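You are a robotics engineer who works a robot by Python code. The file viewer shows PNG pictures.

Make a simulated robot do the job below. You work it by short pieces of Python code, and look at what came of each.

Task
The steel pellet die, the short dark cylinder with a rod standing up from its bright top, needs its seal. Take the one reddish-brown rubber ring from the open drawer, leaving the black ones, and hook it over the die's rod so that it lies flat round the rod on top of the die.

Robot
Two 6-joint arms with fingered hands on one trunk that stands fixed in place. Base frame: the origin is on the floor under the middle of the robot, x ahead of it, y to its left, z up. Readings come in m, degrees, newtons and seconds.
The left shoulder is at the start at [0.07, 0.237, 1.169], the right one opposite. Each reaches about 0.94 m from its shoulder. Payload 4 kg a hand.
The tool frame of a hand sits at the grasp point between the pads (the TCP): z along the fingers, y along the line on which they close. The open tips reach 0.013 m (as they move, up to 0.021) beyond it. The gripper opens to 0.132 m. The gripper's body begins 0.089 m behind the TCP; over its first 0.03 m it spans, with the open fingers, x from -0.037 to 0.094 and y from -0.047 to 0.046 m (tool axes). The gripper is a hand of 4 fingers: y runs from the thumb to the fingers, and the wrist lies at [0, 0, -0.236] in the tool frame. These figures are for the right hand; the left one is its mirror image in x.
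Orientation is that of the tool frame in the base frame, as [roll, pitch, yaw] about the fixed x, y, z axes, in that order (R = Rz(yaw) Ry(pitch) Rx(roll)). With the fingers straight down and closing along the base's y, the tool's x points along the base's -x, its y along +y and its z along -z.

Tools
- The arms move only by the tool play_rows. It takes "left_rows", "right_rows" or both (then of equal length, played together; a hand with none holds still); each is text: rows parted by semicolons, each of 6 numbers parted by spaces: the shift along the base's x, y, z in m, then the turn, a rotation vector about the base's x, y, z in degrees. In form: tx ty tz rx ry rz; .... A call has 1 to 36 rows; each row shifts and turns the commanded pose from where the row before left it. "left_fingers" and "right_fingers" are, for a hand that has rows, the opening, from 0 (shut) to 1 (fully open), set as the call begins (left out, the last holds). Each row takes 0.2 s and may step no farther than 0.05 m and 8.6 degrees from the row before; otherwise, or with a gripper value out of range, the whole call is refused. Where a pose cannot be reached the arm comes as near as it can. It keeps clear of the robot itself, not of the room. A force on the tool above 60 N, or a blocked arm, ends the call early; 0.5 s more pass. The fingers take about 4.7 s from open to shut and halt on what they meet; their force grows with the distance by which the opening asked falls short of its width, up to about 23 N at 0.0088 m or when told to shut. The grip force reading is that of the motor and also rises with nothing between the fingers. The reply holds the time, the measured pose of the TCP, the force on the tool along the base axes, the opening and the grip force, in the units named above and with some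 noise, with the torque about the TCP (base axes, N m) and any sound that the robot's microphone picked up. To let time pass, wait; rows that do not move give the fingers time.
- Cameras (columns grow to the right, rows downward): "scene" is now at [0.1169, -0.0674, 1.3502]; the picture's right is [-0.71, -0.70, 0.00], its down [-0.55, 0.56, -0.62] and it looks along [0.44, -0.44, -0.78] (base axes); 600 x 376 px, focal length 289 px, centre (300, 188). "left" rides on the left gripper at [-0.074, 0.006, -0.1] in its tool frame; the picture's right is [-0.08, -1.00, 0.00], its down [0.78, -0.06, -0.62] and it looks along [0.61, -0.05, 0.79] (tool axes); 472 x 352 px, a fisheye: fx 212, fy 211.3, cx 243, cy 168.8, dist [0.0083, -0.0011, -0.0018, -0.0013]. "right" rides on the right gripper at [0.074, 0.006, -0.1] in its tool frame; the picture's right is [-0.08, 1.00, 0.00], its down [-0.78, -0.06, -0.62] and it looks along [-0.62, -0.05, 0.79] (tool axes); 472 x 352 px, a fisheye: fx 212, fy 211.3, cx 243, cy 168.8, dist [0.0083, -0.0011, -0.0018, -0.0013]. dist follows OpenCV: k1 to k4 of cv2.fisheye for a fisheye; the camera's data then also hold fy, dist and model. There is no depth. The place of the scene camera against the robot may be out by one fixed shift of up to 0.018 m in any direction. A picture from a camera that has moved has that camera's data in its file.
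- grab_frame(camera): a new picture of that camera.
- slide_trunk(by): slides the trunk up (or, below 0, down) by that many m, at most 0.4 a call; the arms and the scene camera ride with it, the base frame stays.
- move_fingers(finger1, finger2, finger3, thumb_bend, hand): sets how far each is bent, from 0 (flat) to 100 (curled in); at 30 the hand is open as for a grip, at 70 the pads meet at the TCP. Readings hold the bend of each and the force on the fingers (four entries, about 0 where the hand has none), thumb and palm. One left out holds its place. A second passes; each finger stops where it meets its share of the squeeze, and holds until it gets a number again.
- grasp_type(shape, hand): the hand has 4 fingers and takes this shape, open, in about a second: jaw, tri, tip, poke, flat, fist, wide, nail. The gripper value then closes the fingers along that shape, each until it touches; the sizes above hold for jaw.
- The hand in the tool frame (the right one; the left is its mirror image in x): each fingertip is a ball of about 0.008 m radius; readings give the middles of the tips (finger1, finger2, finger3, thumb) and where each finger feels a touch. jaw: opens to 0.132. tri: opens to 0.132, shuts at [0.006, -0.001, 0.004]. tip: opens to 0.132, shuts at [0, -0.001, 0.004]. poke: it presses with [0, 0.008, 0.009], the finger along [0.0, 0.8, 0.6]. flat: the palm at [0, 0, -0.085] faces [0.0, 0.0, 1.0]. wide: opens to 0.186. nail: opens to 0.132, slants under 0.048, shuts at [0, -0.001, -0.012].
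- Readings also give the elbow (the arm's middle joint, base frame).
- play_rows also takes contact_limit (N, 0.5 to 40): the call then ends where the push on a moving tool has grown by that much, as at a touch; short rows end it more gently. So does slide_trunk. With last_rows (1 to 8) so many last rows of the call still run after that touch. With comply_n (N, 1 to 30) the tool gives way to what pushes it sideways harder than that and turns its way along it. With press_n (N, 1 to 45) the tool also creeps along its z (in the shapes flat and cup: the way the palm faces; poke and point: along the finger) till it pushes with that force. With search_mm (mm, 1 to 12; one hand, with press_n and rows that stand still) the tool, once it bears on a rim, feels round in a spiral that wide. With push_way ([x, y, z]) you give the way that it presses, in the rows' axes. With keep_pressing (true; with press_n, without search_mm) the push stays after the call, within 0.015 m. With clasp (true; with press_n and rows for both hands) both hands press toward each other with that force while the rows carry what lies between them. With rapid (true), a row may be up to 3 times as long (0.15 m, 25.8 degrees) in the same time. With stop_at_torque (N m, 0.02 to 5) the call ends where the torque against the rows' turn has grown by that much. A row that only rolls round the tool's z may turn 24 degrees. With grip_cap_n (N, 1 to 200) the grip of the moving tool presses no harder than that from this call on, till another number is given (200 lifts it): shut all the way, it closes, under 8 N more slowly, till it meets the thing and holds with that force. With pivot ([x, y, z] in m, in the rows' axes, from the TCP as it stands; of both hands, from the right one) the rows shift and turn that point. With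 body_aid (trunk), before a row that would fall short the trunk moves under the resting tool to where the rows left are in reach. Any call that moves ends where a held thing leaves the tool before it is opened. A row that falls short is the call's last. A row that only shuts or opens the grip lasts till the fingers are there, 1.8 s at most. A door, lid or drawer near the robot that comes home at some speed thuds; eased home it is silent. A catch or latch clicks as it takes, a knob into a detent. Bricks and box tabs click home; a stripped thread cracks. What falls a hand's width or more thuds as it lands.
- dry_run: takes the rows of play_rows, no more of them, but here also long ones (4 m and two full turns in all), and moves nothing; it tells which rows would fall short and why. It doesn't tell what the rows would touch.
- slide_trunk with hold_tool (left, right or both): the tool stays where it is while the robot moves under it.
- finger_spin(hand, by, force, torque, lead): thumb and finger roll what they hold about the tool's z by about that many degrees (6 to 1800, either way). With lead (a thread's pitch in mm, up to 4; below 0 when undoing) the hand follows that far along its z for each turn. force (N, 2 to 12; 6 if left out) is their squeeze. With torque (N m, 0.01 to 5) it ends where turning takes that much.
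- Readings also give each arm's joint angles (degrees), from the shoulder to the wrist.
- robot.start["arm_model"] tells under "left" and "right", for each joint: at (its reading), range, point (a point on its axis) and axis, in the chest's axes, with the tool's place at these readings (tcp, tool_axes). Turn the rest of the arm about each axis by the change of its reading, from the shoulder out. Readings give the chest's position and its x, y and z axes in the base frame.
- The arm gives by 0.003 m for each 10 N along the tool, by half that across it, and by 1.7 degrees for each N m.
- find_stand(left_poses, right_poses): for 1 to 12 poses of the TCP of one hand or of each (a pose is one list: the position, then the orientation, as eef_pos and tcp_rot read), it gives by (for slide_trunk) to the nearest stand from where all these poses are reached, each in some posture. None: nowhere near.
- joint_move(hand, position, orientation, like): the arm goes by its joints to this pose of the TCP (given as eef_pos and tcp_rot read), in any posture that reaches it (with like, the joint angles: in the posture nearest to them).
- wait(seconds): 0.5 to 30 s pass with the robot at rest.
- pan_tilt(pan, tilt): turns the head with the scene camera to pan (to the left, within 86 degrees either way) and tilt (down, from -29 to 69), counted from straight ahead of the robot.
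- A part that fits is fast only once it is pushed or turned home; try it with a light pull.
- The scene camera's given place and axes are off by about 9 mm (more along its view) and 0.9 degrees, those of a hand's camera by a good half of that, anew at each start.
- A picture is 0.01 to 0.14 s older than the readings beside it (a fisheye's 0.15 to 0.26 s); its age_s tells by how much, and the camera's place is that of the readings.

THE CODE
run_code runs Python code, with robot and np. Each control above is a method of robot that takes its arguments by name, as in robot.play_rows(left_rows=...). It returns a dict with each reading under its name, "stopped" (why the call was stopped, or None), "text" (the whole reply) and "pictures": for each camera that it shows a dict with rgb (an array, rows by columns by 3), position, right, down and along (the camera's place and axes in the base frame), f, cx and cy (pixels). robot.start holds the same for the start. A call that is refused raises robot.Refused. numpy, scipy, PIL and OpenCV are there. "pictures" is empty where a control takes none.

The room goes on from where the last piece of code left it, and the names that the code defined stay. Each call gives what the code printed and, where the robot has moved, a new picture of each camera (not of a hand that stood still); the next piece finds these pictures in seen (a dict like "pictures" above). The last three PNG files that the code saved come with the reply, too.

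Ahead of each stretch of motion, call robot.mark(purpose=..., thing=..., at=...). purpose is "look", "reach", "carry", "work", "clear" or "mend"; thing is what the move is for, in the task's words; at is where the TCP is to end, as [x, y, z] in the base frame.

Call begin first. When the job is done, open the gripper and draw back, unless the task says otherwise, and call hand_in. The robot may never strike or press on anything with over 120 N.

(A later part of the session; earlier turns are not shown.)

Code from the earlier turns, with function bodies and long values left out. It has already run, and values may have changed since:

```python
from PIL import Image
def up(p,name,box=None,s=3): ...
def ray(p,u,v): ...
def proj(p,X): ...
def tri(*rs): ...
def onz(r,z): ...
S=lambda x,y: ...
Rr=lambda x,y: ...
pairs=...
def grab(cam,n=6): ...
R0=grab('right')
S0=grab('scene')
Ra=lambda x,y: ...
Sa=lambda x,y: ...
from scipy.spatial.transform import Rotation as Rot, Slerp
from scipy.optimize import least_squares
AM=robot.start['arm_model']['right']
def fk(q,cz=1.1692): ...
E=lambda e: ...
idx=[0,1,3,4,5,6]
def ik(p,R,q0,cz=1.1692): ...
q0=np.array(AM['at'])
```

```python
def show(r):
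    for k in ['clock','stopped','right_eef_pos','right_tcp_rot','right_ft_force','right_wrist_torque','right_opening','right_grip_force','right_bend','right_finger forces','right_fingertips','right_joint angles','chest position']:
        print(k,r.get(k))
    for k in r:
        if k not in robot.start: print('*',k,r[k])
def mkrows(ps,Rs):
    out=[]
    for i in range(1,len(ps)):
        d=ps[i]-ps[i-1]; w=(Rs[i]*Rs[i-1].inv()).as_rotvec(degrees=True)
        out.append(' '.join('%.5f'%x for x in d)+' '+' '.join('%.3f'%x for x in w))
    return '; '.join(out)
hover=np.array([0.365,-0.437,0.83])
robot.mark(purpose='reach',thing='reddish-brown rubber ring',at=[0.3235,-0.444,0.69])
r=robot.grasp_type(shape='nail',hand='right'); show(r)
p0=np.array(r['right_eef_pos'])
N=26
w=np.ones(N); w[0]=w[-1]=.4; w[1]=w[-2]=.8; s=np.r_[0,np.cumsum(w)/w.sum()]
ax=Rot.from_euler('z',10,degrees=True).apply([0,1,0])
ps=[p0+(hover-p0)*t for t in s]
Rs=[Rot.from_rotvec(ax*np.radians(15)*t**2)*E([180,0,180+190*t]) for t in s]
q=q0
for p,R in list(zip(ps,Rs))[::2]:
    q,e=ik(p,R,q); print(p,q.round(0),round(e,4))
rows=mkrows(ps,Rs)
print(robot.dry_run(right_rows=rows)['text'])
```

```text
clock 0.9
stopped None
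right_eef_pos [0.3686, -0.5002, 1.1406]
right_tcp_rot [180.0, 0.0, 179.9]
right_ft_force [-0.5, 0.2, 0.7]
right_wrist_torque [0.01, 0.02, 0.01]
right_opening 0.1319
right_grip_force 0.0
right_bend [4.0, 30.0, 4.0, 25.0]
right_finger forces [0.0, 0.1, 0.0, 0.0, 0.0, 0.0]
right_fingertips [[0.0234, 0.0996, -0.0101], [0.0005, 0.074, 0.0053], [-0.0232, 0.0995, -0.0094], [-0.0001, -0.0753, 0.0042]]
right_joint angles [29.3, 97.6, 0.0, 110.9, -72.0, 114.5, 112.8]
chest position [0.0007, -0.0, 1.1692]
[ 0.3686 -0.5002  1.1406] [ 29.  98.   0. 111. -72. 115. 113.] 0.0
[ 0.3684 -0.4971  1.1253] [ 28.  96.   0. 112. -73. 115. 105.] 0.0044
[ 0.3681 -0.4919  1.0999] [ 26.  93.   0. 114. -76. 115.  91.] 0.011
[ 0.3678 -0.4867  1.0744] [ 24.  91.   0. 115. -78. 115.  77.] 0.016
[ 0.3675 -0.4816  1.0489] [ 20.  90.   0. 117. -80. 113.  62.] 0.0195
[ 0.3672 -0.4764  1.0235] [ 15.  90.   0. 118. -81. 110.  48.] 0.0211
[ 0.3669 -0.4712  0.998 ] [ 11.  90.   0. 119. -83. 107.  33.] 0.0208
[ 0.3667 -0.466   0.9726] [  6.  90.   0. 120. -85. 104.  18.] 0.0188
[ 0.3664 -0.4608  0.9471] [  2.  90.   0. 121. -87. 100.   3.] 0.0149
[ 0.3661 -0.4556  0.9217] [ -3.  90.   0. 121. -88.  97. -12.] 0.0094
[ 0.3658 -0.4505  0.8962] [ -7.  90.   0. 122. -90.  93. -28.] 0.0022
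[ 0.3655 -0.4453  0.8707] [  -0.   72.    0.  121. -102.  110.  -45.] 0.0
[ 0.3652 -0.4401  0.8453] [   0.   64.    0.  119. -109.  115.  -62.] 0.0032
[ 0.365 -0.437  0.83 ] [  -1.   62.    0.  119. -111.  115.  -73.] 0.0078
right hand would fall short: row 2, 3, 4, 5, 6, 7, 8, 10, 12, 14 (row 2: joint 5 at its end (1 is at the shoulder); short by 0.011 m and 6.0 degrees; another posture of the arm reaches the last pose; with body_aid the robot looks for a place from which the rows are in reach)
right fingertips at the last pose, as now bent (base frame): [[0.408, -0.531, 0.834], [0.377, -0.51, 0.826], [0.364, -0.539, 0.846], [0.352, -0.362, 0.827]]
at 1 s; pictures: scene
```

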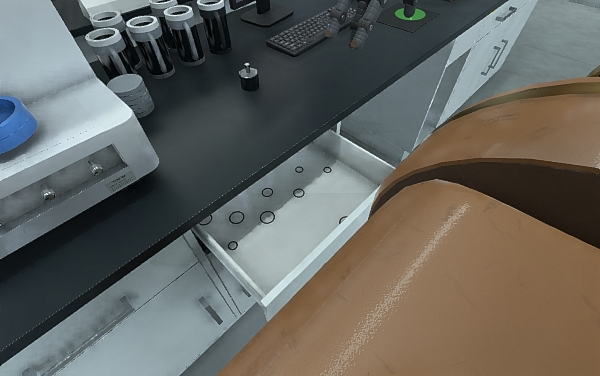

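```python
hover=np.array([0.37,-0.437,0.80])
ps=[p0+(hover-p0)*t+np.array([0.05,-0.01,0])*np.sin(np.pi*t) for t in s]
Rs=[Rot.from_rotvec(ax*np.radians(10)*t**3)*E([180,0,180+190*t]) for t in s]
q=q0
for p,R in list(zip(ps,Rs))[::2]:
    q,e=ik(p,R,q); print(p,q.round(0),round(e,4),fk(q)[2][3])
q=np.array([0,62,0,119,-111,110,-73.])
for p,R in list(zip(ps,Rs))[::-2]:
    q,e=ik(p,R,q); print(p,q.round(0),round(e,4),fk(q)[2][3])
rows=mkrows(ps,Rs)
print(robot.dry_run(right_rows=rows)['text'])
g=grab('right',3); up(g,'a.png',None,3)
```

```text
[ 0.3686 -0.5002  1.1406] [ 29.  98.   0. 111. -72. 115. 113.] 0.0 [ 0.0746 -0.592   1.226 ]
[ 0.3764 -0.4986  1.1238] [ 29.  94.   0. 111. -75. 115. 104.] 0.0005 [ 0.0844 -0.594   1.209 ]
[ 0.3888 -0.4959  1.0959] [ 27.  90.   0. 112. -79. 115.  90.] 0.0013 [ 0.0979 -0.5951  1.1845]
[ 0.3999 -0.4929  1.068 ] [ 22.  90.   0. 113. -81. 111.  74.] 0.0015 [ 0.0994 -0.5951  1.1813]
[ 0.409  -0.4895  1.0401] [ 17.  90.   0. 113. -83. 106.  58.] 0.001 [ 0.1002 -0.5951  1.1788]
[ 0.4154 -0.4856  1.0122] [ 13.  90.   0. 114. -85. 102.  43.] 0.0001 [ 0.1009 -0.5951  1.1764]
[ 0.4188 -0.4811  0.9843] [ 12.  84.   0. 114. -90. 105.  28.] 0.0 [ 0.1092 -0.593   1.1387]
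[ 0.4189 -0.4759  0.9563] [ 10.  81.   0. 115. -94. 104.  13.] 0.0 [ 0.111  -0.5905  1.1186]
[ 0.4158 -0.4701  0.9284] [  7.  78.   0. 116. -97. 104.  -2.] 0.0 [ 0.1104 -0.5875  1.1007]
[ 0.4096 -0.4636  0.9005] [   4.   75.    0.  117. -100.  104.  -17.] 0.0 [ 0.1081 -0.5835  1.0816]
[ 0.4007 -0.4567  0.8726] [   2.   72.    0.  118. -104.  104.  -33.] 0.0 [ 0.1046 -0.5774  1.0592]
[ 0.3898 -0.4493  0.8447] [  -1.   68.    0.  118. -108.  106.  -48.] 0.0 [ 0.0999 -0.5681  1.0326]
[ 0.3776 -0.4416  0.8168] [  -3.   62.    0.  118. -113.  109.  -65.] 0.0 [ 0.0944 -0.5543  1.0022]
[ 0.37  -0.437  0.8  ] [  -3.   59.    0.  118. -117.  111.  -75.] 0.0 [ 0.0908 -0.5435  0.9828]
[ 0.37  -0.437  0.8  ] [  -3.   59.    0.  118. -117.  111.  -75.] 0.0 [ 0.0908 -0.5435  0.9828]
[ 0.3776 -0.4416  0.8168] [  -3.   62.    0.  118. -113.  109.  -65.] 0.0 [ 0.0944 -0.5543  1.0022]
[ 0.3898 -0.4493  0.8447] [  -1.   68.    0.  118. -108.  106.  -48.] 0.0 [ 0.0999 -0.5681  1.0326]
[ 0.4007 -0.4567  0.8726] [   2.   72.    0.  118. -104.  104.  -33.] 0.0 [ 0.1046 -0.5774  1.0592]
[ 0.4096 -0.4636  0.9005] [   4.   75.    0.  117. -100.  104.  -17.] 0.0 [ 0.1081 -0.5835  1.0816]
[ 0.4158 -0.4701  0.9284] [  7.  78.   0. 116. -97. 104.  -2.] 0.0 [ 0.1104 -0.5875  1.1007]
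[ 0.4189 -0.4759  0.9563] [ 10.  81.   0. 115. -94. 104.  13.] 0.0 [ 0.111  -0.5905  1.1186]
[ 0.4188 -0.4811  0.9843] [ 12.  84.   0. 114. -90. 105.  28.] 0.0 [ 0.1092 -0.593   1.1387]
[ 0.4154 -0.4856  1.0122] [ 13.  90.   0. 114. -85. 102.  43.] 0.0001 [ 0.1009 -0.5951  1.1764]
[ 0.409  -0.4895  1.0401] [ 17.  90.   0. 113. -83. 106.  58.] 0.001 [ 0.1002 -0.5951  1.1788]
[ 0.3999 -0.4929  1.068 ] [ 22.  90.   0. 113. -81. 111.  74.] 0.0015 [ 0.0994 -0.5951  1.1813]
[ 0.3888 -0.4959  1.0959] [ 27.  90.   0. 112. -79. 115.  90.] 0.0013 [ 0.0979 -0.5951  1.1845]
[ 0.3764 -0.4986  1.1238] [ 29.  94.   0. 111. -75. 115. 104.] 0.0005 [ 0.0844 -0.594   1.209 ]
[ 0.3686 -0.5002  1.1406] [ 29.  98.   0. 111. -72. 115. 113.] 0.0 [ 0.0746 -0.592   1.226 ]
right hand would fall short: row 6 (row 6: joint 5 at its end (1 is at the shoulder); short by 0.015 m and 8.0 degrees; another posture of the arm reaches the last pose; with body_aid the robot looks for a place from which the rows are in reach)
right fingertips at the last pose, as now bent (base frame): [[0.411, -0.532, 0.805], [0.382, -0.51, 0.794], [0.367, -0.539, 0.813], [0.356, -0.363, 0.795]]
at 1 s; pictures: scene, a.png
```

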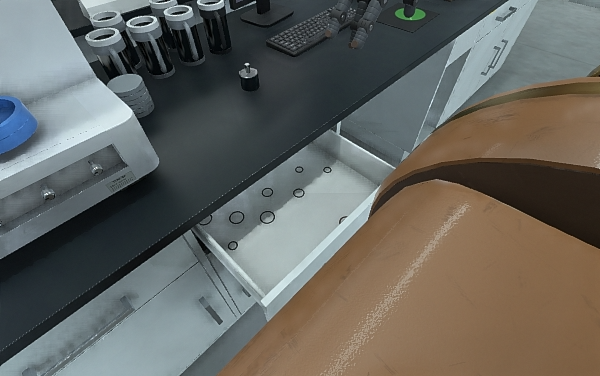

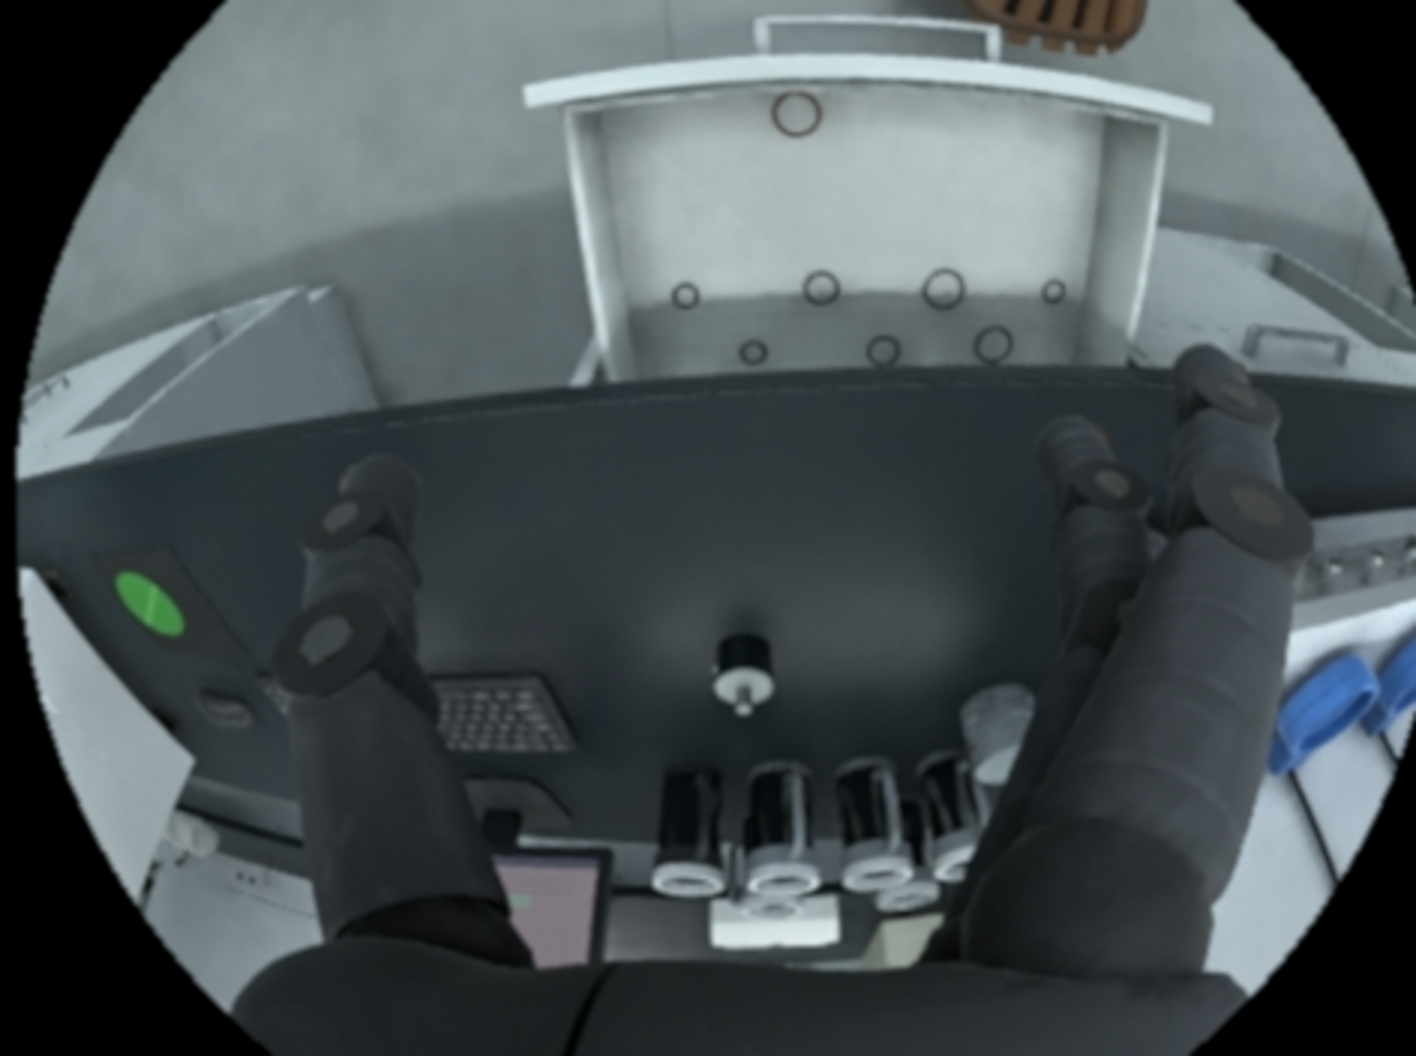

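```python
hover=np.array([0.355,-0.440,0.775]); Rh=E([180,11,10])
qh,e=ik(hover,Rh,[0,62,0,119,-111,110,-73.]); print(qh,e)
qs=[q0+(qh-q0)*t+np.array([0,0,0,0,0,-6,0])*np.sin(np.pi*t) for t in s]
F=[fk(q) for q in qs]
ps=[f[0] for f in F]; Rs=[Rot.from_matrix(f[1]) for f in F]
for p,R in list(zip(ps,Rs))[::2]: print(p,R.as_euler('xyz',degrees=True).round(1), p+R.apply([0.094,0.02,-0.089]), p+R.apply([0,0.11,0]))
rows=mkrows(ps,Rs)
print(max(np.degrees((Rs[i+1]*Rs[i].inv()).magnitude()) for i in range(N)))
print(robot.dry_run(right_rows=rows)['text'])
```

```text
[  -7.865    59.3211    0.      117.6982 -118.2374  107.217   -75.7056] 1.1838471526734908e-14
[ 0.3689 -0.5004  1.1407] [-180.     0.1 -180. ] [ 0.2748 -0.4804  1.2296] [ 0.3689 -0.3904  1.1407]
[ 0.3795 -0.4991  1.123 ] [ 180.     0.2 -170.4] [ 0.2832 -0.4951  1.2116] [ 0.3612 -0.3907  1.123 ]
[ 0.3952 -0.4962  1.0927] [ 179.9    0.5 -154.6] [ 0.3011 -0.5189  1.1809] [ 0.3479 -0.3968  1.0928]
[ 0.408  -0.4924  1.0617] [-180.     0.7 -138.7] [ 0.3233 -0.54    1.1495] [ 0.3354 -0.4097  1.0617]
[ 0.4175 -0.4879  1.0302] [-179.9    0.8 -122.9] [ 0.3489 -0.5569  1.1179] [ 0.3252 -0.4281  1.0301]
[ 0.4236 -0.483   0.9984] [ 180.     0.8 -107.2] [ 0.3764 -0.568   1.0862] [ 0.3185 -0.4505  0.9985]
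[ 0.426  -0.4779  0.9666] [179.6   0.7 -91.5] [ 0.4041 -0.5724  1.0546] [ 0.316  -0.4749  0.9673]
[ 0.4246 -0.4725  0.9351] [179.    0.9 -75.9] [ 0.43   -0.5695  1.0229] [ 0.318  -0.4993  0.937 ]
[ 0.4195 -0.467   0.904 ] [178.1   1.5 -60.4] [ 0.4523 -0.5592  0.9911] [ 0.324  -0.5214  0.9076]
[ 0.4109 -0.4615  0.8737] [177.3   2.8 -45. ] [ 0.4692 -0.5421  0.9589] [ 0.3334 -0.5394  0.8789]
[ 0.3989 -0.4558  0.8445] [176.9   4.6 -29.7] [ 0.4791 -0.519   0.9265] [ 0.3449 -0.5515  0.8504]
[ 0.384  -0.45    0.8165] [177.2   7.  -14.4] [ 0.4811 -0.4911  0.8942] [ 0.3572 -0.5566  0.8218]
[ 0.3665 -0.4439  0.7901] [178.6   9.6   0.8] [ 0.4743 -0.4601  0.8626] [ 0.3685 -0.5538  0.7927]
[ 0.355 -0.44   0.775] [180.  11.  10.] [ 0.4661 -0.4407  0.8444] [ 0.3741 -0.5483  0.775 ]
7.94136373349757
every row is in reach
right fingertips at the last pose, as now bent (base frame): [[0.396, -0.534, 0.78], [0.367, -0.513, 0.77], [0.352, -0.542, 0.789], [0.341, -0.365, 0.771]]
at 1 s; pictures: scene
```

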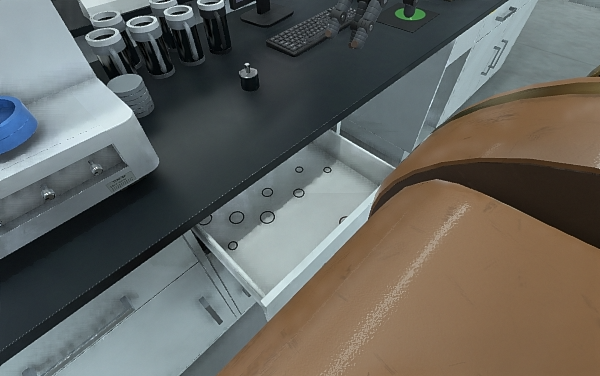

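```python
hover=np.array([0.343,-0.441,0.775]); Rh=E([180,11,10])
qh,e=ik(hover,Rh,qh); print(qh,e)
qs=[q0+(qh-q0)*t+np.array([0,0,0,0,0,-5,0])*np.sin(np.pi*t) for t in s]
F=[fk(q) for q in qs]
ps=[f[0] for f in F]; Rs=[Rot.from_matrix(f[1]) for f in F]
rows=mkrows(ps,Rs)
t=robot.dry_run(right_rows=rows)['text']; print(t)
if t.startswith('every'):
    robot.mark(purpose='reach',thing='reddish-brown rubber ring',at=hover.tolist())
    r=robot.play_rows(right_rows=rows,right_fingers=0.394); show(r)
    R1=grab('right'); S1=grab('scene',2); up(R1,'a.png',None,3)
```

```text
[ -12.0028   64.6633    0.      119.4995 -114.6599  101.9911  -73.1868] 1.557048706637698e-16
every row is in reach
right fingertips at the last pose, as now bent (base frame): [[0.384, -0.535, 0.78], [0.354, -0.514, 0.77], [0.34, -0.543, 0.789], [0.329, -0.366, 0.771]]
clock 6.6
stopped None
right_eef_pos [0.3432, -0.4409, 0.7743]
right_tcp_rot [-179.8, 11.2, 10.2]
right_ft_force [0.5, 0.1, 0.0]
right_wrist_torque [-0.04, 0.02, -0.01]
right_opening 0.0517
right_grip_force 0.0
right_bend [1.0, 57.0, 1.0, 42.0]
right_finger forces [0.0, 0.0, 0.0, 0.0, 0.0, 0.1]
right_fingertips [[0.0234, 0.1034, -0.013], [0.0004, 0.0337, -0.0088], [-0.0234, 0.1027, -0.0119], [-0.0002, -0.0359, -0.01]]
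right_joint angles [-42.2, 114.9, 0.0, 119.5, -87.6, 52.0, -63.7]
chest position [0.0009, 0.0001, 1.1689]
* right joints allow a turn about the tool's z of [230.0, -110.0]
at 7 s; pictures: scene, right, a.png
```

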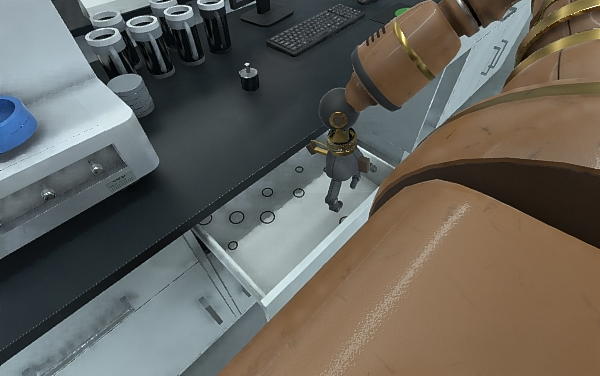

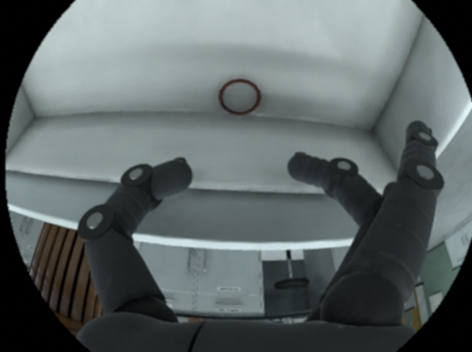

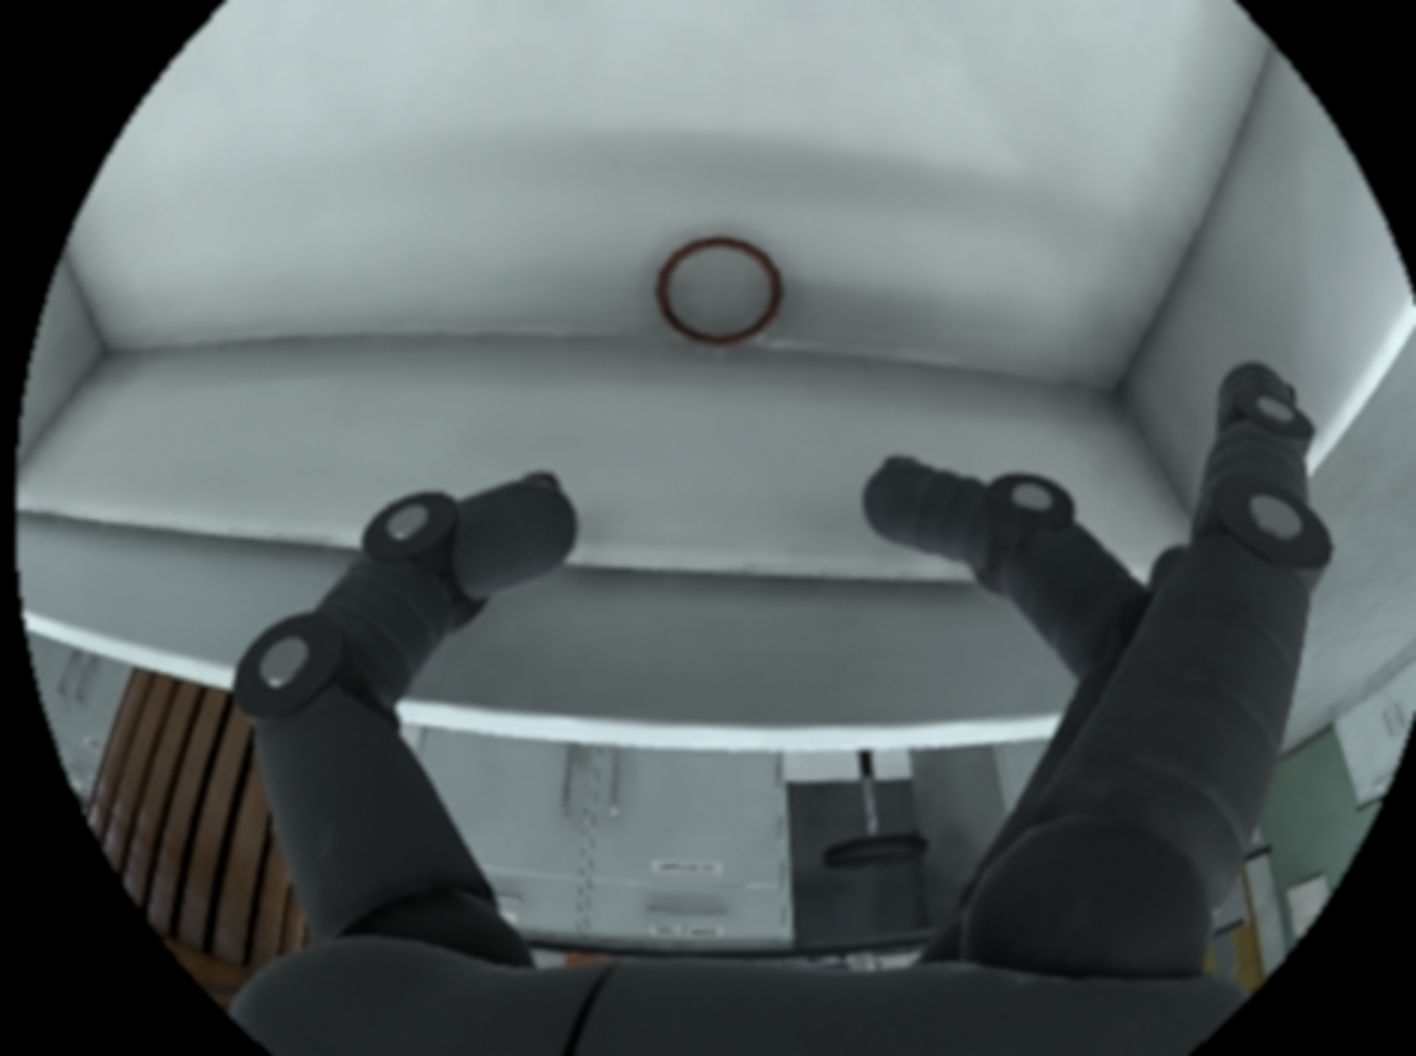

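```python
from scipy.ndimage import map_coordinates
def ringpts(p,c,r0,r1,n=72,ch=1):
    im=np.asarray(p['rgb'],float)[...,ch]; out=[];wd=[]
    for a in np.linspace(0,2*np.pi,n,endpoint=False):
        rr=np.linspace(r0,r1,200); v=map_coordinates(im,[c[1]+rr*np.sin(a),c[0]+rr*np.cos(a)],order=3)
        th=(v.min()+min(v[0],v[-1]))/2; w=np.clip(th-v,0,None)
        if w.sum()<=0: continue
        m=(w*rr).sum()/w.sum(); out.append([c[0]+m*np.cos(a),c[1]+m*np.sin(a)]); wd.append((w>0).sum()*(rr[1]-rr[0]))
    return np.array(out),np.array(wd)
u1,w1=ringpts(R1,(239.5,96.3),10,26); u0,w0=ringpts(R0,(265.1,37.6),4,9.5)
print(w1.mean(),w0.mean())
def res(x,views):
    o=[]
    for p,u in views:
        X=np.array([onz(ray(p,*a),x[2]) for a in u]); o.append((np.hypot(X[:,0]-x[0],X[:,1]-x[1])-x[3])/np.linalg.norm(x[:3]-p['position']))
    return np.concatenate(o)
for off in (0,.5):
    f=least_squares(res,[0.3235,-0.444,0.687,0.019],args=([(R1,u1+off),(R0,u0+off)],)); print(off,f.x,np.std(f.fun)*212)
    z=f.x[2]
    for p,u in [(R1,u1),(R0,u0)]:
        g=least_squares(lambda x:res(np.array([x[0],x[1],z,x[2]]),[(p,u+off)]),[0.32,-0.44,0.019]); print('  ',g.x,np.std(g.fun)*212)
Rb=lambda x,y: ray(R1,x/3-.5,y/3-.5)
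print('floor edge');
for pt in [(107,352),(400,338),(640,342),(800,349),(1118,393)]: print(onz(Rb(*pt),z-0.002))
def onx(r,x): o,d=r; return o+d*(x-o[0])/d[0]
print('inner top')
for pt in [(100,512),(600,555),(800,566),(950,570)]: print(onx(Rb(*pt),0.302))
print('panel top')
for pt in [(100,645),(420,705),(700,725),(1040,715)]: print(onx(Rb(*pt),0.293))
def pose(r): return np.array(r['right_eef_pos']),E(r['right_tcp_rot'])
p,R=pose(r)
for t in r['right_fingertips']: print(proj(R1,p+R.apply(t))*3+1.5)
up(R1,'a.png',(120,135,380,225),6)
up(S1,'b.png',(290,110,400,235),10)
```

```text
3.5332216638749454 2.0375488553880805
0 [ 0.324  -0.4401  0.6676  0.0194] 0.39766828779567676
   [ 0.3239 -0.4399  0.0195] 0.12327625856005554
   [ 0.3242 -0.4419  0.0187] 0.11515484620597609
0.5 [ 0.3254 -0.4403  0.6711  0.0191] 0.21678980391966018
   [ 0.3254 -0.4402  0.0192] 0.12478057958086651
   [ 0.3254 -0.441   0.0186] 0.11626106272715343
floor edge
[ 0.3032 -0.142   0.6691]
[ 0.3017 -0.3202  0.6691]
[ 0.3023 -0.4133  0.6691]
[ 0.3045 -0.4708  0.6691]
[ 0.3046 -0.6127  0.6691]
inner top
[ 0.302  -0.2266  0.7637]
[ 0.302  -0.4114  0.7635]
[ 0.302  -0.4628  0.7636]
[ 0.302  -0.5054  0.763 ]
panel top
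[ 0.293  -0.2519  0.8076]
[ 0.293  -0.3707  0.8054]
[ 0.293  -0.4381  0.8044]
[ 0.293  -0.5277  0.8038]
[1252.7128  397.1675]
[914.2097 497.5221]
[1177.6015  569.6448]
[544.8617 526.2465]
at 7 s; pictures: a.png, b.png
```

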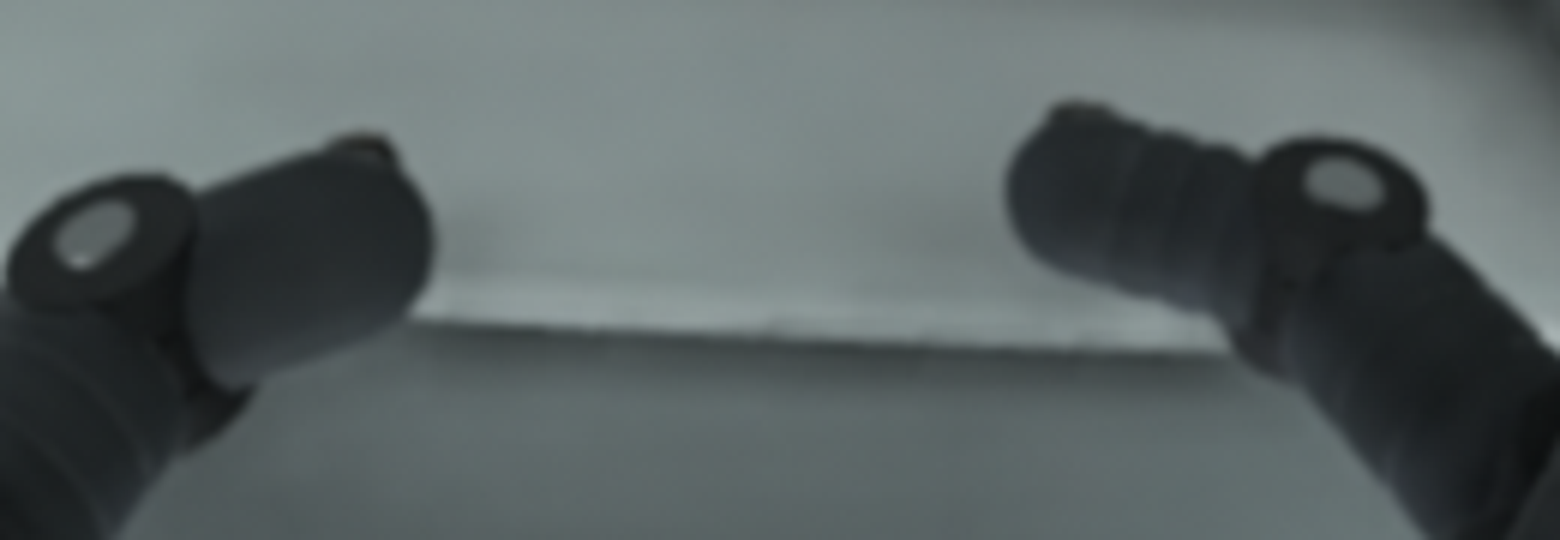

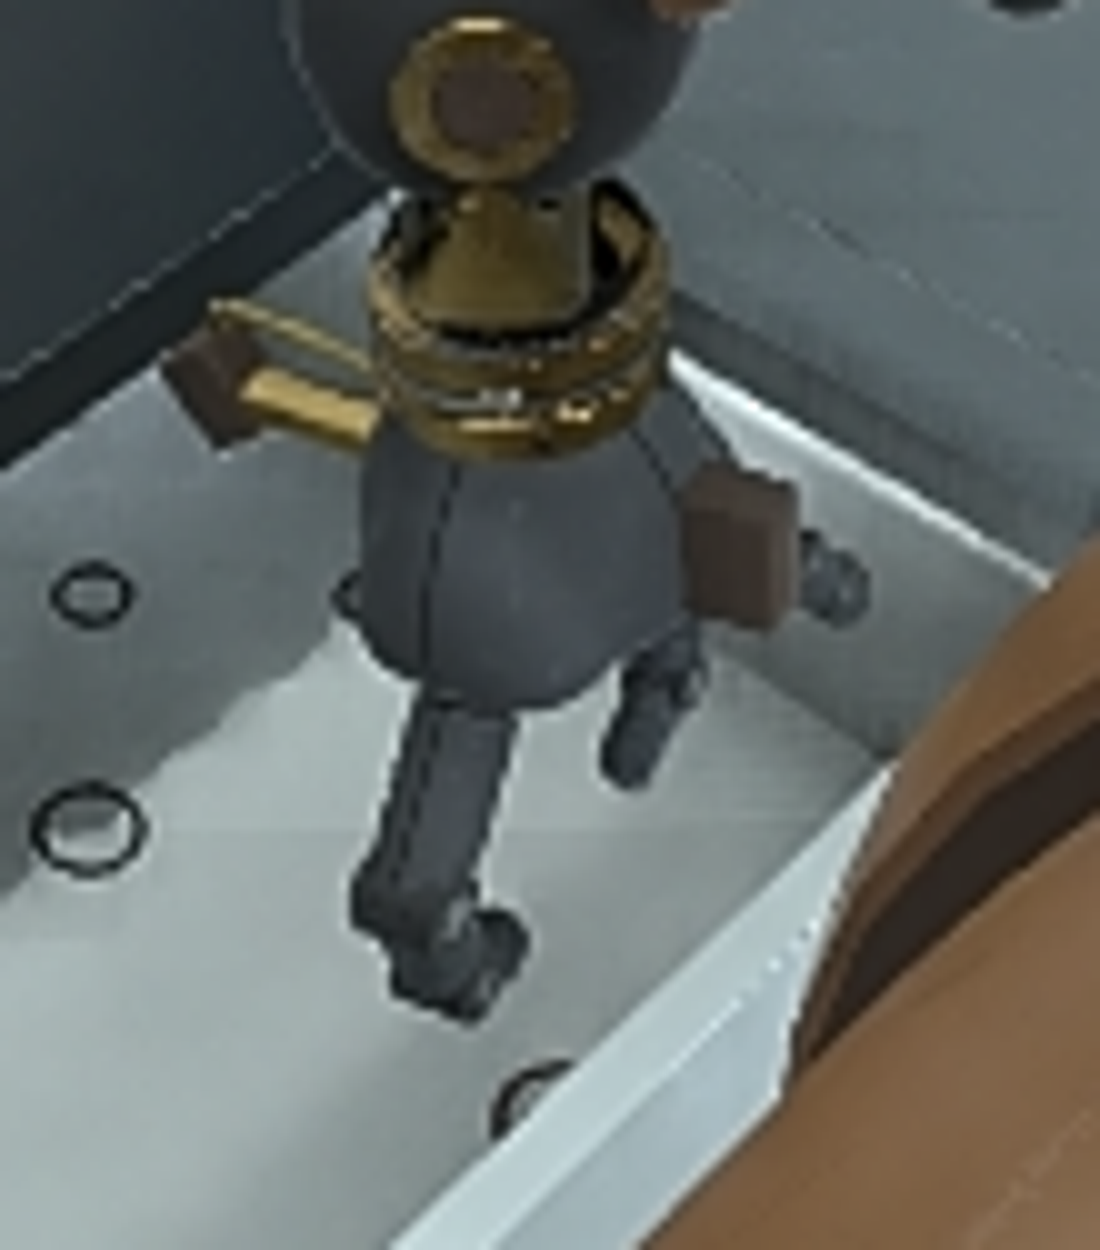

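```python
S1=grab('scene',6)
Sb=lambda x,y:(290+x/10,110+y/10)
def tp(t): return p+R.apply(t)
for nm,t,px in [('thumb',[0,-0.0359,-0.01],(497,940)),('f2',[0,0.0337,-0.0088],(627,762)),('f3',[-0.0234,0.103,-0.0125],(843,592)),('cam',[0.08,0.006,-0.107],(215,385)),('wrist',[0,0,-0.236],(495,0))]:
    print(nm,proj(S1,tp(t)),Sb(*px))
for px in [(690,470),(680,590),(770,630),(797,610),(797,485),(730,460),(765,500)]:
    o,d=ray(S1,*Sb(*px)); o=R.inv().apply(o-p); d=R.inv().apply(d)
    print(px,[ (o+d*(y-o[1])/d[1]) for y in (-0.01,0.01,0.03)])
ft=np.array([robot.grab_frame(camera='left').get('right_fingertips',np.zeros((4,3))) for i in range(12)]); print(ft.mean(0))
L=grab('left',3); up(L,'a.png',(372,40,472,200),6)
```

```text
thumb [333.4424 205.536 ] (339.7, 204.0)
f2 [347.5227 187.1612] (352.7, 186.2)
f3 [368.4297 171.792 ] (374.3, 169.2)
cam [309.9169 154.9722] (311.5, 148.5)
wrist [333.844  114.8463] (339.5, 110.0)
(690, 470) [array([-0.0564, -0.01  , -0.1589]), array([-0.0459,  0.01  , -0.1401]), array([-0.0355,  0.03  , -0.1214])]
(680, 590) [array([-0.0536, -0.01  , -0.126 ]), array([-0.043 ,  0.01  , -0.1056]), array([-0.0324,  0.03  , -0.0853])]
(770, 630) [array([-0.0736, -0.01  , -0.1226]), array([-0.064 ,  0.01  , -0.1021]), array([-0.0544,  0.03  , -0.0816])]
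(797, 610) [array([-0.0794, -0.01  , -0.1304]), array([-0.0701,  0.01  , -0.1102]), array([-0.0608,  0.03  , -0.0901])]
(797, 485) [array([-0.0791, -0.01  , -0.1628]), array([-0.0698,  0.01  , -0.1442]), array([-0.0604,  0.03  , -0.1257])]
(730, 460) [array([-0.065 , -0.01  , -0.1643]), array([-0.055 ,  0.01  , -0.1458]), array([-0.045 ,  0.03  , -0.1274])]
(765, 500) [array([-0.0724, -0.01  , -0.1567]), array([-0.0628,  0.01  , -0.1379]), array([-0.0531,  0.03  , -0.119 ])]
[[0. 0. 0.]
 [0. 0. 0.]
 [0. 0. 0.]
 [0. 0. 0.]]
at 7 s; pictures: a.png
```

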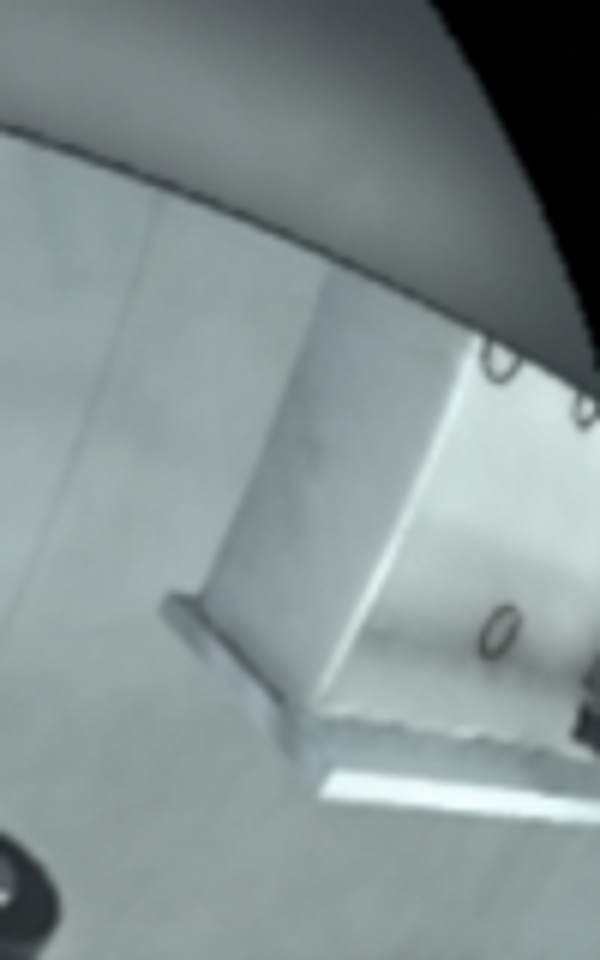

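```python
def corr(p,x):
    q=dict(p); M=np.array([p['right'],p['down'],p['along']]).T
    q['position']=p['position']+M@x[:3]; M2=M@Rot.from_rotvec(x[3:6]).as_matrix()
    q['right'],q['down'],q['along']=M2.T; return q
pA,RA=np.array([0.3686,-0.5002,1.1406]),E([180,0,179.9])
def toolpose(pic):
    M0=np.array([R0['right'],R0['down'],R0['along']]).T; M=np.array([pic['right'],pic['down'],pic['along']]).T
    Rt=Rot.from_matrix(M@M0.T)*RA
    return pic['position']-Rt.apply(RA.inv().apply(R0['position']-pA)),Rt
p1,Rt1=toolpose(R1); print(p1,Rt1.as_euler('xyz',degrees=True))
# observations: continuous pixel coords (pixel centre = +0.5)
obs={}
def add(n,pic,u,v,sg=.4): obs.setdefault(n,[]).append((pic,np.array([u,v]),sg))
for k,(a,b) in pairs.items():
    if k.startswith('ring'): add(k,S0,150+a[0]/4,30+a[1]/4); add(k,R0,b[0]/3,b[1]/3)
add('dietop',S0,225+465/20,50+456/20); add('dietop',R0,225+458/20,200+580/20)
add('rodtop',S0,225+444/20,50+285/20); add('rodtop',R0,225+462/20,200+733/20)
add('red',R0,240+511/20,15+460/20,.3); c=proj(R1,np.array([0.3254,-0.4402,0.6711])); add('red',R1,*c,.3)
add('cin',R0,165+1433/6,249/6,.6); add('cin',S0,180+486/6,110+1143/6,.6)
known=[(R1,p1+Rt1.apply([0,0.0337,-0.009]),(120+1085/6,135+188/6),1.5),(R1,p1+Rt1.apply([0,-0.0359,-0.010]),(120+338/6,135+243/6),1.5),
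(R0,pA+RA.apply([0,-0.0755,0.004]),(381/3,494/3),1.5),(R0,pA+RA.apply([0,0.074,0.005]),(1072/3,451/3),1.5),(R0,pA+RA.apply([0.023,0.074,0.005]),(1094/3,353/3),1.5),
(S1,p1+Rt1.apply([0,-0.0359,-0.01]),Sb(497,940),1),(S1,p1+Rt1.apply([0,0.0337,-0.009]),Sb(627,762),1),(S1,p1+Rt1.apply([-0.0234,0.103,-0.0125]),Sb(843,592),1)]
def bundle():
    names=list(obs)
    X0=np.array([tri(*[ray(pc,*u) for pc,u,_ in obs[n]])[0] for n in names])
    cc=lambda pc,x: corr(pc,x[:6] if pc.get('model')=='fisheye' else x[6:12])
    def f(x):
        o=[x[:3]/.003,x[3:6]/.006,x[6:9]/.007,x[9:12]/.01]
        for i,n in enumerate(names):
            for pc,u,sg in obs[n]: o.append((proj(cc(pc,x),x[12+3*i:15+3*i])-u)/sg)
        for pc,X,u,sg in known: o.append((proj(cc(pc,x),X)-np.array(u))/sg)
        return np.concatenate(o)
    b=least_squares(f,np.r_[np.zeros(12),X0.ravel()]); print('rms',np.std(b.fun),b.x[:6],b.x[6:12])
    sd=np.sqrt(np.diag(np.linalg.inv(b.jac.T@b.jac)))
    for i,n in enumerate(names): print(n,b.x[12+3*i:15+3*i],sd[12+3*i:15+3*i])
    print(b.fun[-2*len(known):].round(1))
    return b.x[:6],b.x[6:12],{n:b.x[12+3*i:15+3*i] for i,n in enumerate(names)}
xh,xs,PT=bundle()
```

```text
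[ 0.3413 -0.4411  0.7748] [-179.9432   10.9804   10.1443]
rms 0.3808872047532103 [ 0.0021  0.0011  0.0034 -0.0011  0.0001 -0.0046] [-0.009  -0.0008  0.0058 -0.0065 -0.0036  0.0074]
ring1 [ 0.4912 -0.5508  0.6692] [0.0026 0.0018 0.0051]
ring2 [ 0.556  -0.491   0.6678] [0.0032 0.0017 0.0053]
ring3 [ 0.4919 -0.4241  0.6686] [0.0026 0.0014 0.0047]
ring4 [ 0.5612 -0.3619  0.6662] [0.0032 0.0017 0.0051]
ring5 [ 0.4961 -0.3046  0.6665] [0.0027 0.0017 0.0047]
ring6 [ 0.5567 -0.2447  0.6661] [0.0034 0.0022 0.0052]
ring7 [ 0.4948 -0.1851  0.6686] [0.0031 0.0025 0.005 ]
dietop [ 0.7865 -0.5168  0.8904] [0.0062 0.0023 0.0048]
rodtop [ 0.7845 -0.5165  0.9175] [0.0062 0.0023 0.0045]
red [ 0.3281 -0.4418  0.6804] [0.0016 0.0004 0.0035]
cin [ 0.2958 -0.1287  0.8035] [0.0022 0.0024 0.0036]
[ 0.6  0.6 -0.  -0.3  0.7 -0.3 -0.5  0.1 -0.2  0.1 -0.3  0.2  0.6 -0.8
 -0.1  0.6]
at 7 s; pictures: none, as the robot has not moved
```

```python
def ease(N):
    w=np.ones(N)
    if N>=4: w[0]=w[-1]=.5
    return np.r_[0,np.cumsum(w)/w.sum()]
def line(pa,Ra_,pb,Rb_,N):
    s=ease(N); sl=Slerp([0,1],Rot.concatenate([Ra_,Rb_]))
    return [pa+(pb-pa)*t for t in s],[sl(min(t,1)) for t in s]
cp,cR=hover.copy(),Rh
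tp_,tR=np.array([0.332,-0.4415,0.692]),E([180,13,10])
rows=mkrows(*line(cp,cR,tp_,tR,8))
t=robot.dry_run(right_rows=rows)['text']; print(t)
if t.startswith('every'):
    robot.mark(purpose='reach',thing='reddish-brown rubber ring',at=tp_.tolist())
    r=robot.play_rows(right_rows=rows); show(r); cp,cR=tp_,tR
    R2=grab('right'); S2=grab('scene',3); up(R2,'a.png',None,3); up(S2,'b.png',(280,120,390,245),8); print(toolpose(R2)[0],toolpose(R2)[1].as_euler('xyz',degrees=True))
```

```text
every row is in reach
right fingertips at the last pose, as now bent (base frame): [[0.374, -0.539, 0.699], [0.339, -0.475, 0.699], [0.33, -0.546, 0.709], [0.327, -0.406, 0.701]]
clock 8.7
stopped None
right_eef_pos [0.331, -0.4415, 0.6901]
right_tcp_rot [179.9, 12.7, 10.1]
right_ft_force [-0.8, 0.0, 0.4]
right_wrist_torque [-0.01, 0.01, 0.01]
right_opening 0.0517
right_grip_force 0.1
right_bend [1.0, 57.0, 1.0, 42.0]
right_finger forces [0.1, 0.0, 0.0, 0.0, 0.0, 0.0]
right_fingertips [[0.0234, 0.1034, -0.013], [0.0004, 0.0337, -0.0088], [-0.0234, 0.1027, -0.0119], [-0.0002, -0.0359, -0.01]]
right_joint angles [-63.7, 131.1, 0.0, 112.0, -83.0, 30.1, -60.7]
chest position [0.0007, -0.0, 1.1689]
* right joints allow a turn about the tool's z of [230.0, -110.0]
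[ 0.3314 -0.4424  0.6913] [179.7016  12.5565   9.9039]
at 9 s; pictures: scene, right, a.png, b.png
```

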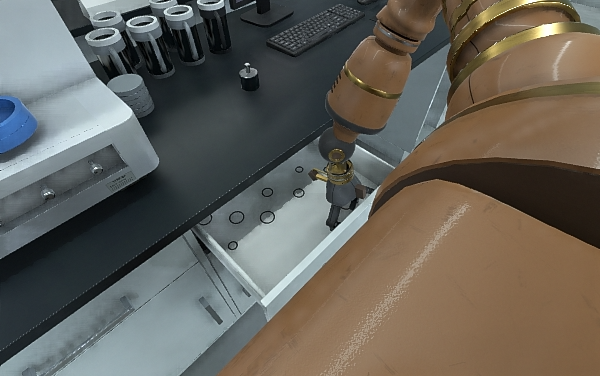

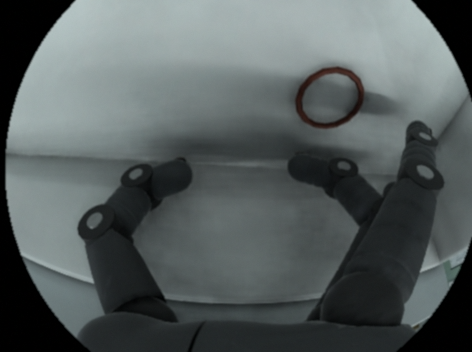

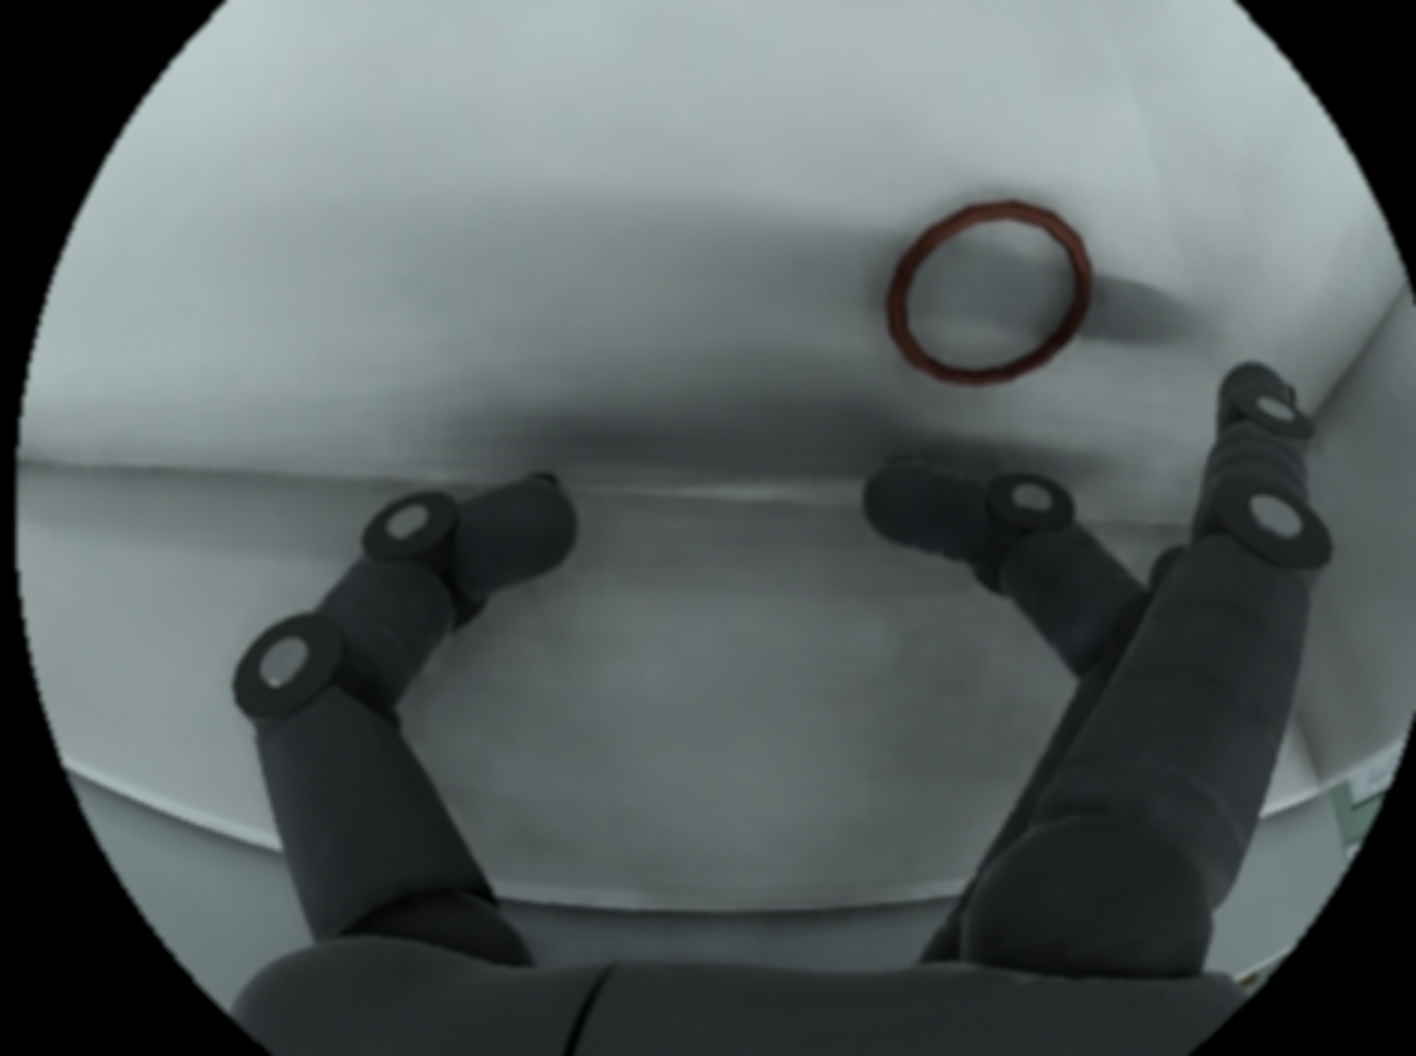

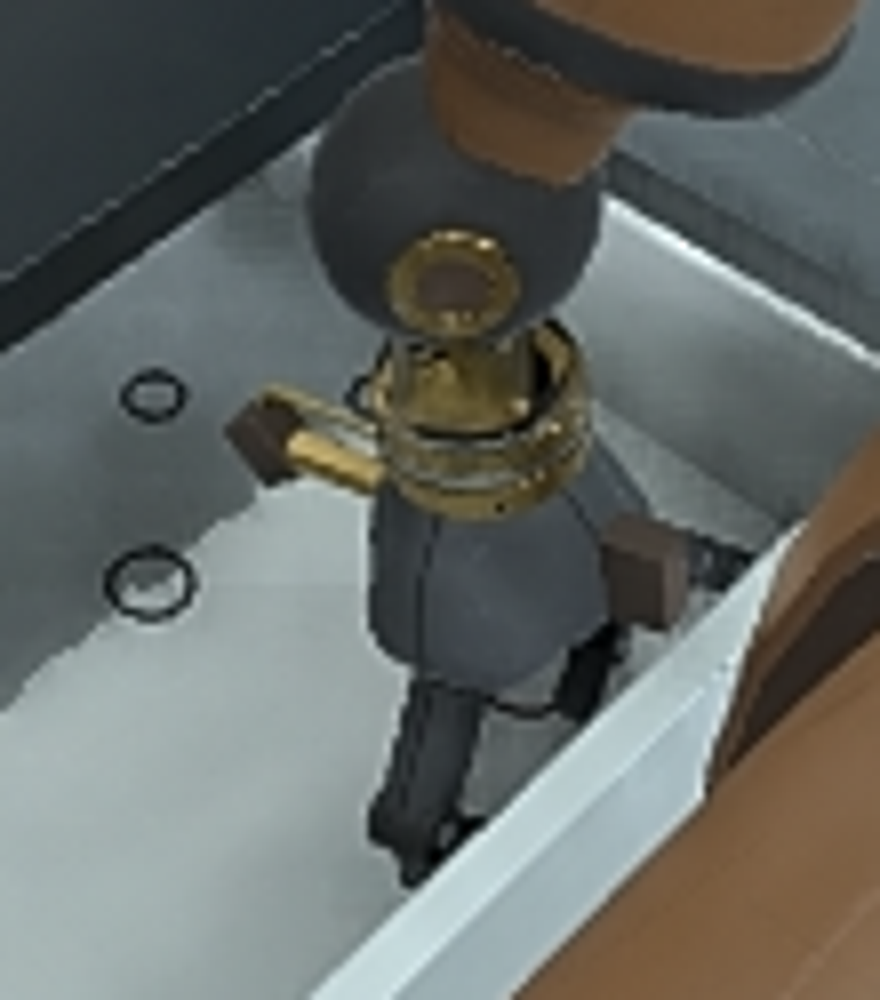

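```python
R2b=grab('right')
def redpts(p,c,r0,r1): 
    u,w=ringpts(p,c,r0,r1); return u+.5,w
u2,w2=redpts(R2,(329.5,97.3),20,42); u2b,_=redpts(R2b,(329.5,97.3),20,42); print(u2.mean(0),u2b.mean(0),w2.mean())
for nm,x in (('raw',np.zeros(6)),('corr',xh)):
  for z in (0.668,0.674,0.68):
    o=[]
    for pc,u in ((R0,u0+.5),(R1,u1+.5),(R2,u2)):
        g=least_squares(lambda y:res(np.array([y[0],y[1],z,y[2]]),[(corr(pc,x),u)]),[0.34,-0.47,0.019]); o.append(g.x)
    print(nm,z,*o)
  A=corr(R1,x);B=corr(R2,x)
  print('corner',tri(ray(A,1118/3,393/3),ray(B,1400/3,295/3))[1])
  for z in (0.666,0.672,0.678):
    print(z,'edge',onz(ray(A,640/3,340/3),z),onz(ray(B,720/3,493/3),z),'side',onz(ray(A,1200/3,225/3),z),onz(ray(B,1400/3,295/3),z))
d=np.abs(S2['rgb']-S0['rgb']).mean(2); Image.fromarray(np.clip(d*4,0,255).astype(np.uint8)).resize((1200,752)).save('a.png')
up(R2b,'b.png',(280,50,380,145),10)
```

```text
[329.8954  97.8335] [329.8951  97.8311] 6.080402010050339
raw 0.668 [ 0.3256 -0.4407  0.0187] [ 0.3236 -0.4404  0.0195] [ 0.3673 -0.4922  0.0203]
raw 0.674 [ 0.3253 -0.4413  0.0185] [ 0.3271 -0.4401  0.0189] [-1663.0442  1465.2369  2217.0473]
raw 0.68 [ 0.3249 -0.4418  0.0183] [ 0.3305 -0.4398  0.0183] [-1323.4297  1096.2078  1719.0669]
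corner [0.028931516964034135, 0.028931516964034256]
0.666 edge [ 0.3005 -0.4136  0.666 ] [ 0.3007 -0.4431  0.666 ] side [ 0.3867 -0.6137  0.666 ] [ 0.4046 -0.6271  0.666 ]
0.672 edge [ 0.3046 -0.4141  0.672 ] [ 0.3077 -0.4425  0.672 ] side [ 0.3882 -0.608   0.672 ] [ 0.4057 -0.6161  0.672 ]
0.678 edge [ 0.3087 -0.4146  0.678 ] [ 0.3146 -0.4418  0.678 ] side [ 0.3896 -0.6023  0.678 ] [ 0.4069 -0.6051  0.678 ]
corr 0.668 [ 0.3289 -0.4405  0.0186] [ 0.321  -0.4425  0.0194] [ 0.3649 -0.4937  0.0201]
corr 0.674 [ 0.3286 -0.4411  0.0184] [ 0.3244 -0.4422  0.0188] [-3098.8107  2874.858   4227.5904]
corr 0.68 [ 0.3283 -0.4416  0.0182] [ 0.3279 -0.4419  0.0181] [-1721.8429  1537.4206  2308.9348]
corner [0.02887503127328372, 0.028875031273283537]
0.666 edge [ 0.2978 -0.4159  0.666 ] [ 0.2987 -0.4455  0.666 ] side [ 0.3844 -0.6139  0.666 ] [ 0.4022 -0.6258  0.666 ]
0.672 edge [ 0.302  -0.4164  0.672 ] [ 0.3057 -0.4448  0.672 ] side [ 0.3858 -0.6082  0.672 ] [ 0.4034 -0.6149  0.672 ]
0.678 edge [ 0.3061 -0.417   0.678 ] [ 0.3127 -0.4441  0.678 ] side [ 0.3872 -0.6025  0.678 ] [ 0.4045 -0.604   0.678 ]
at 9 s; pictures: a.png, b.png
```

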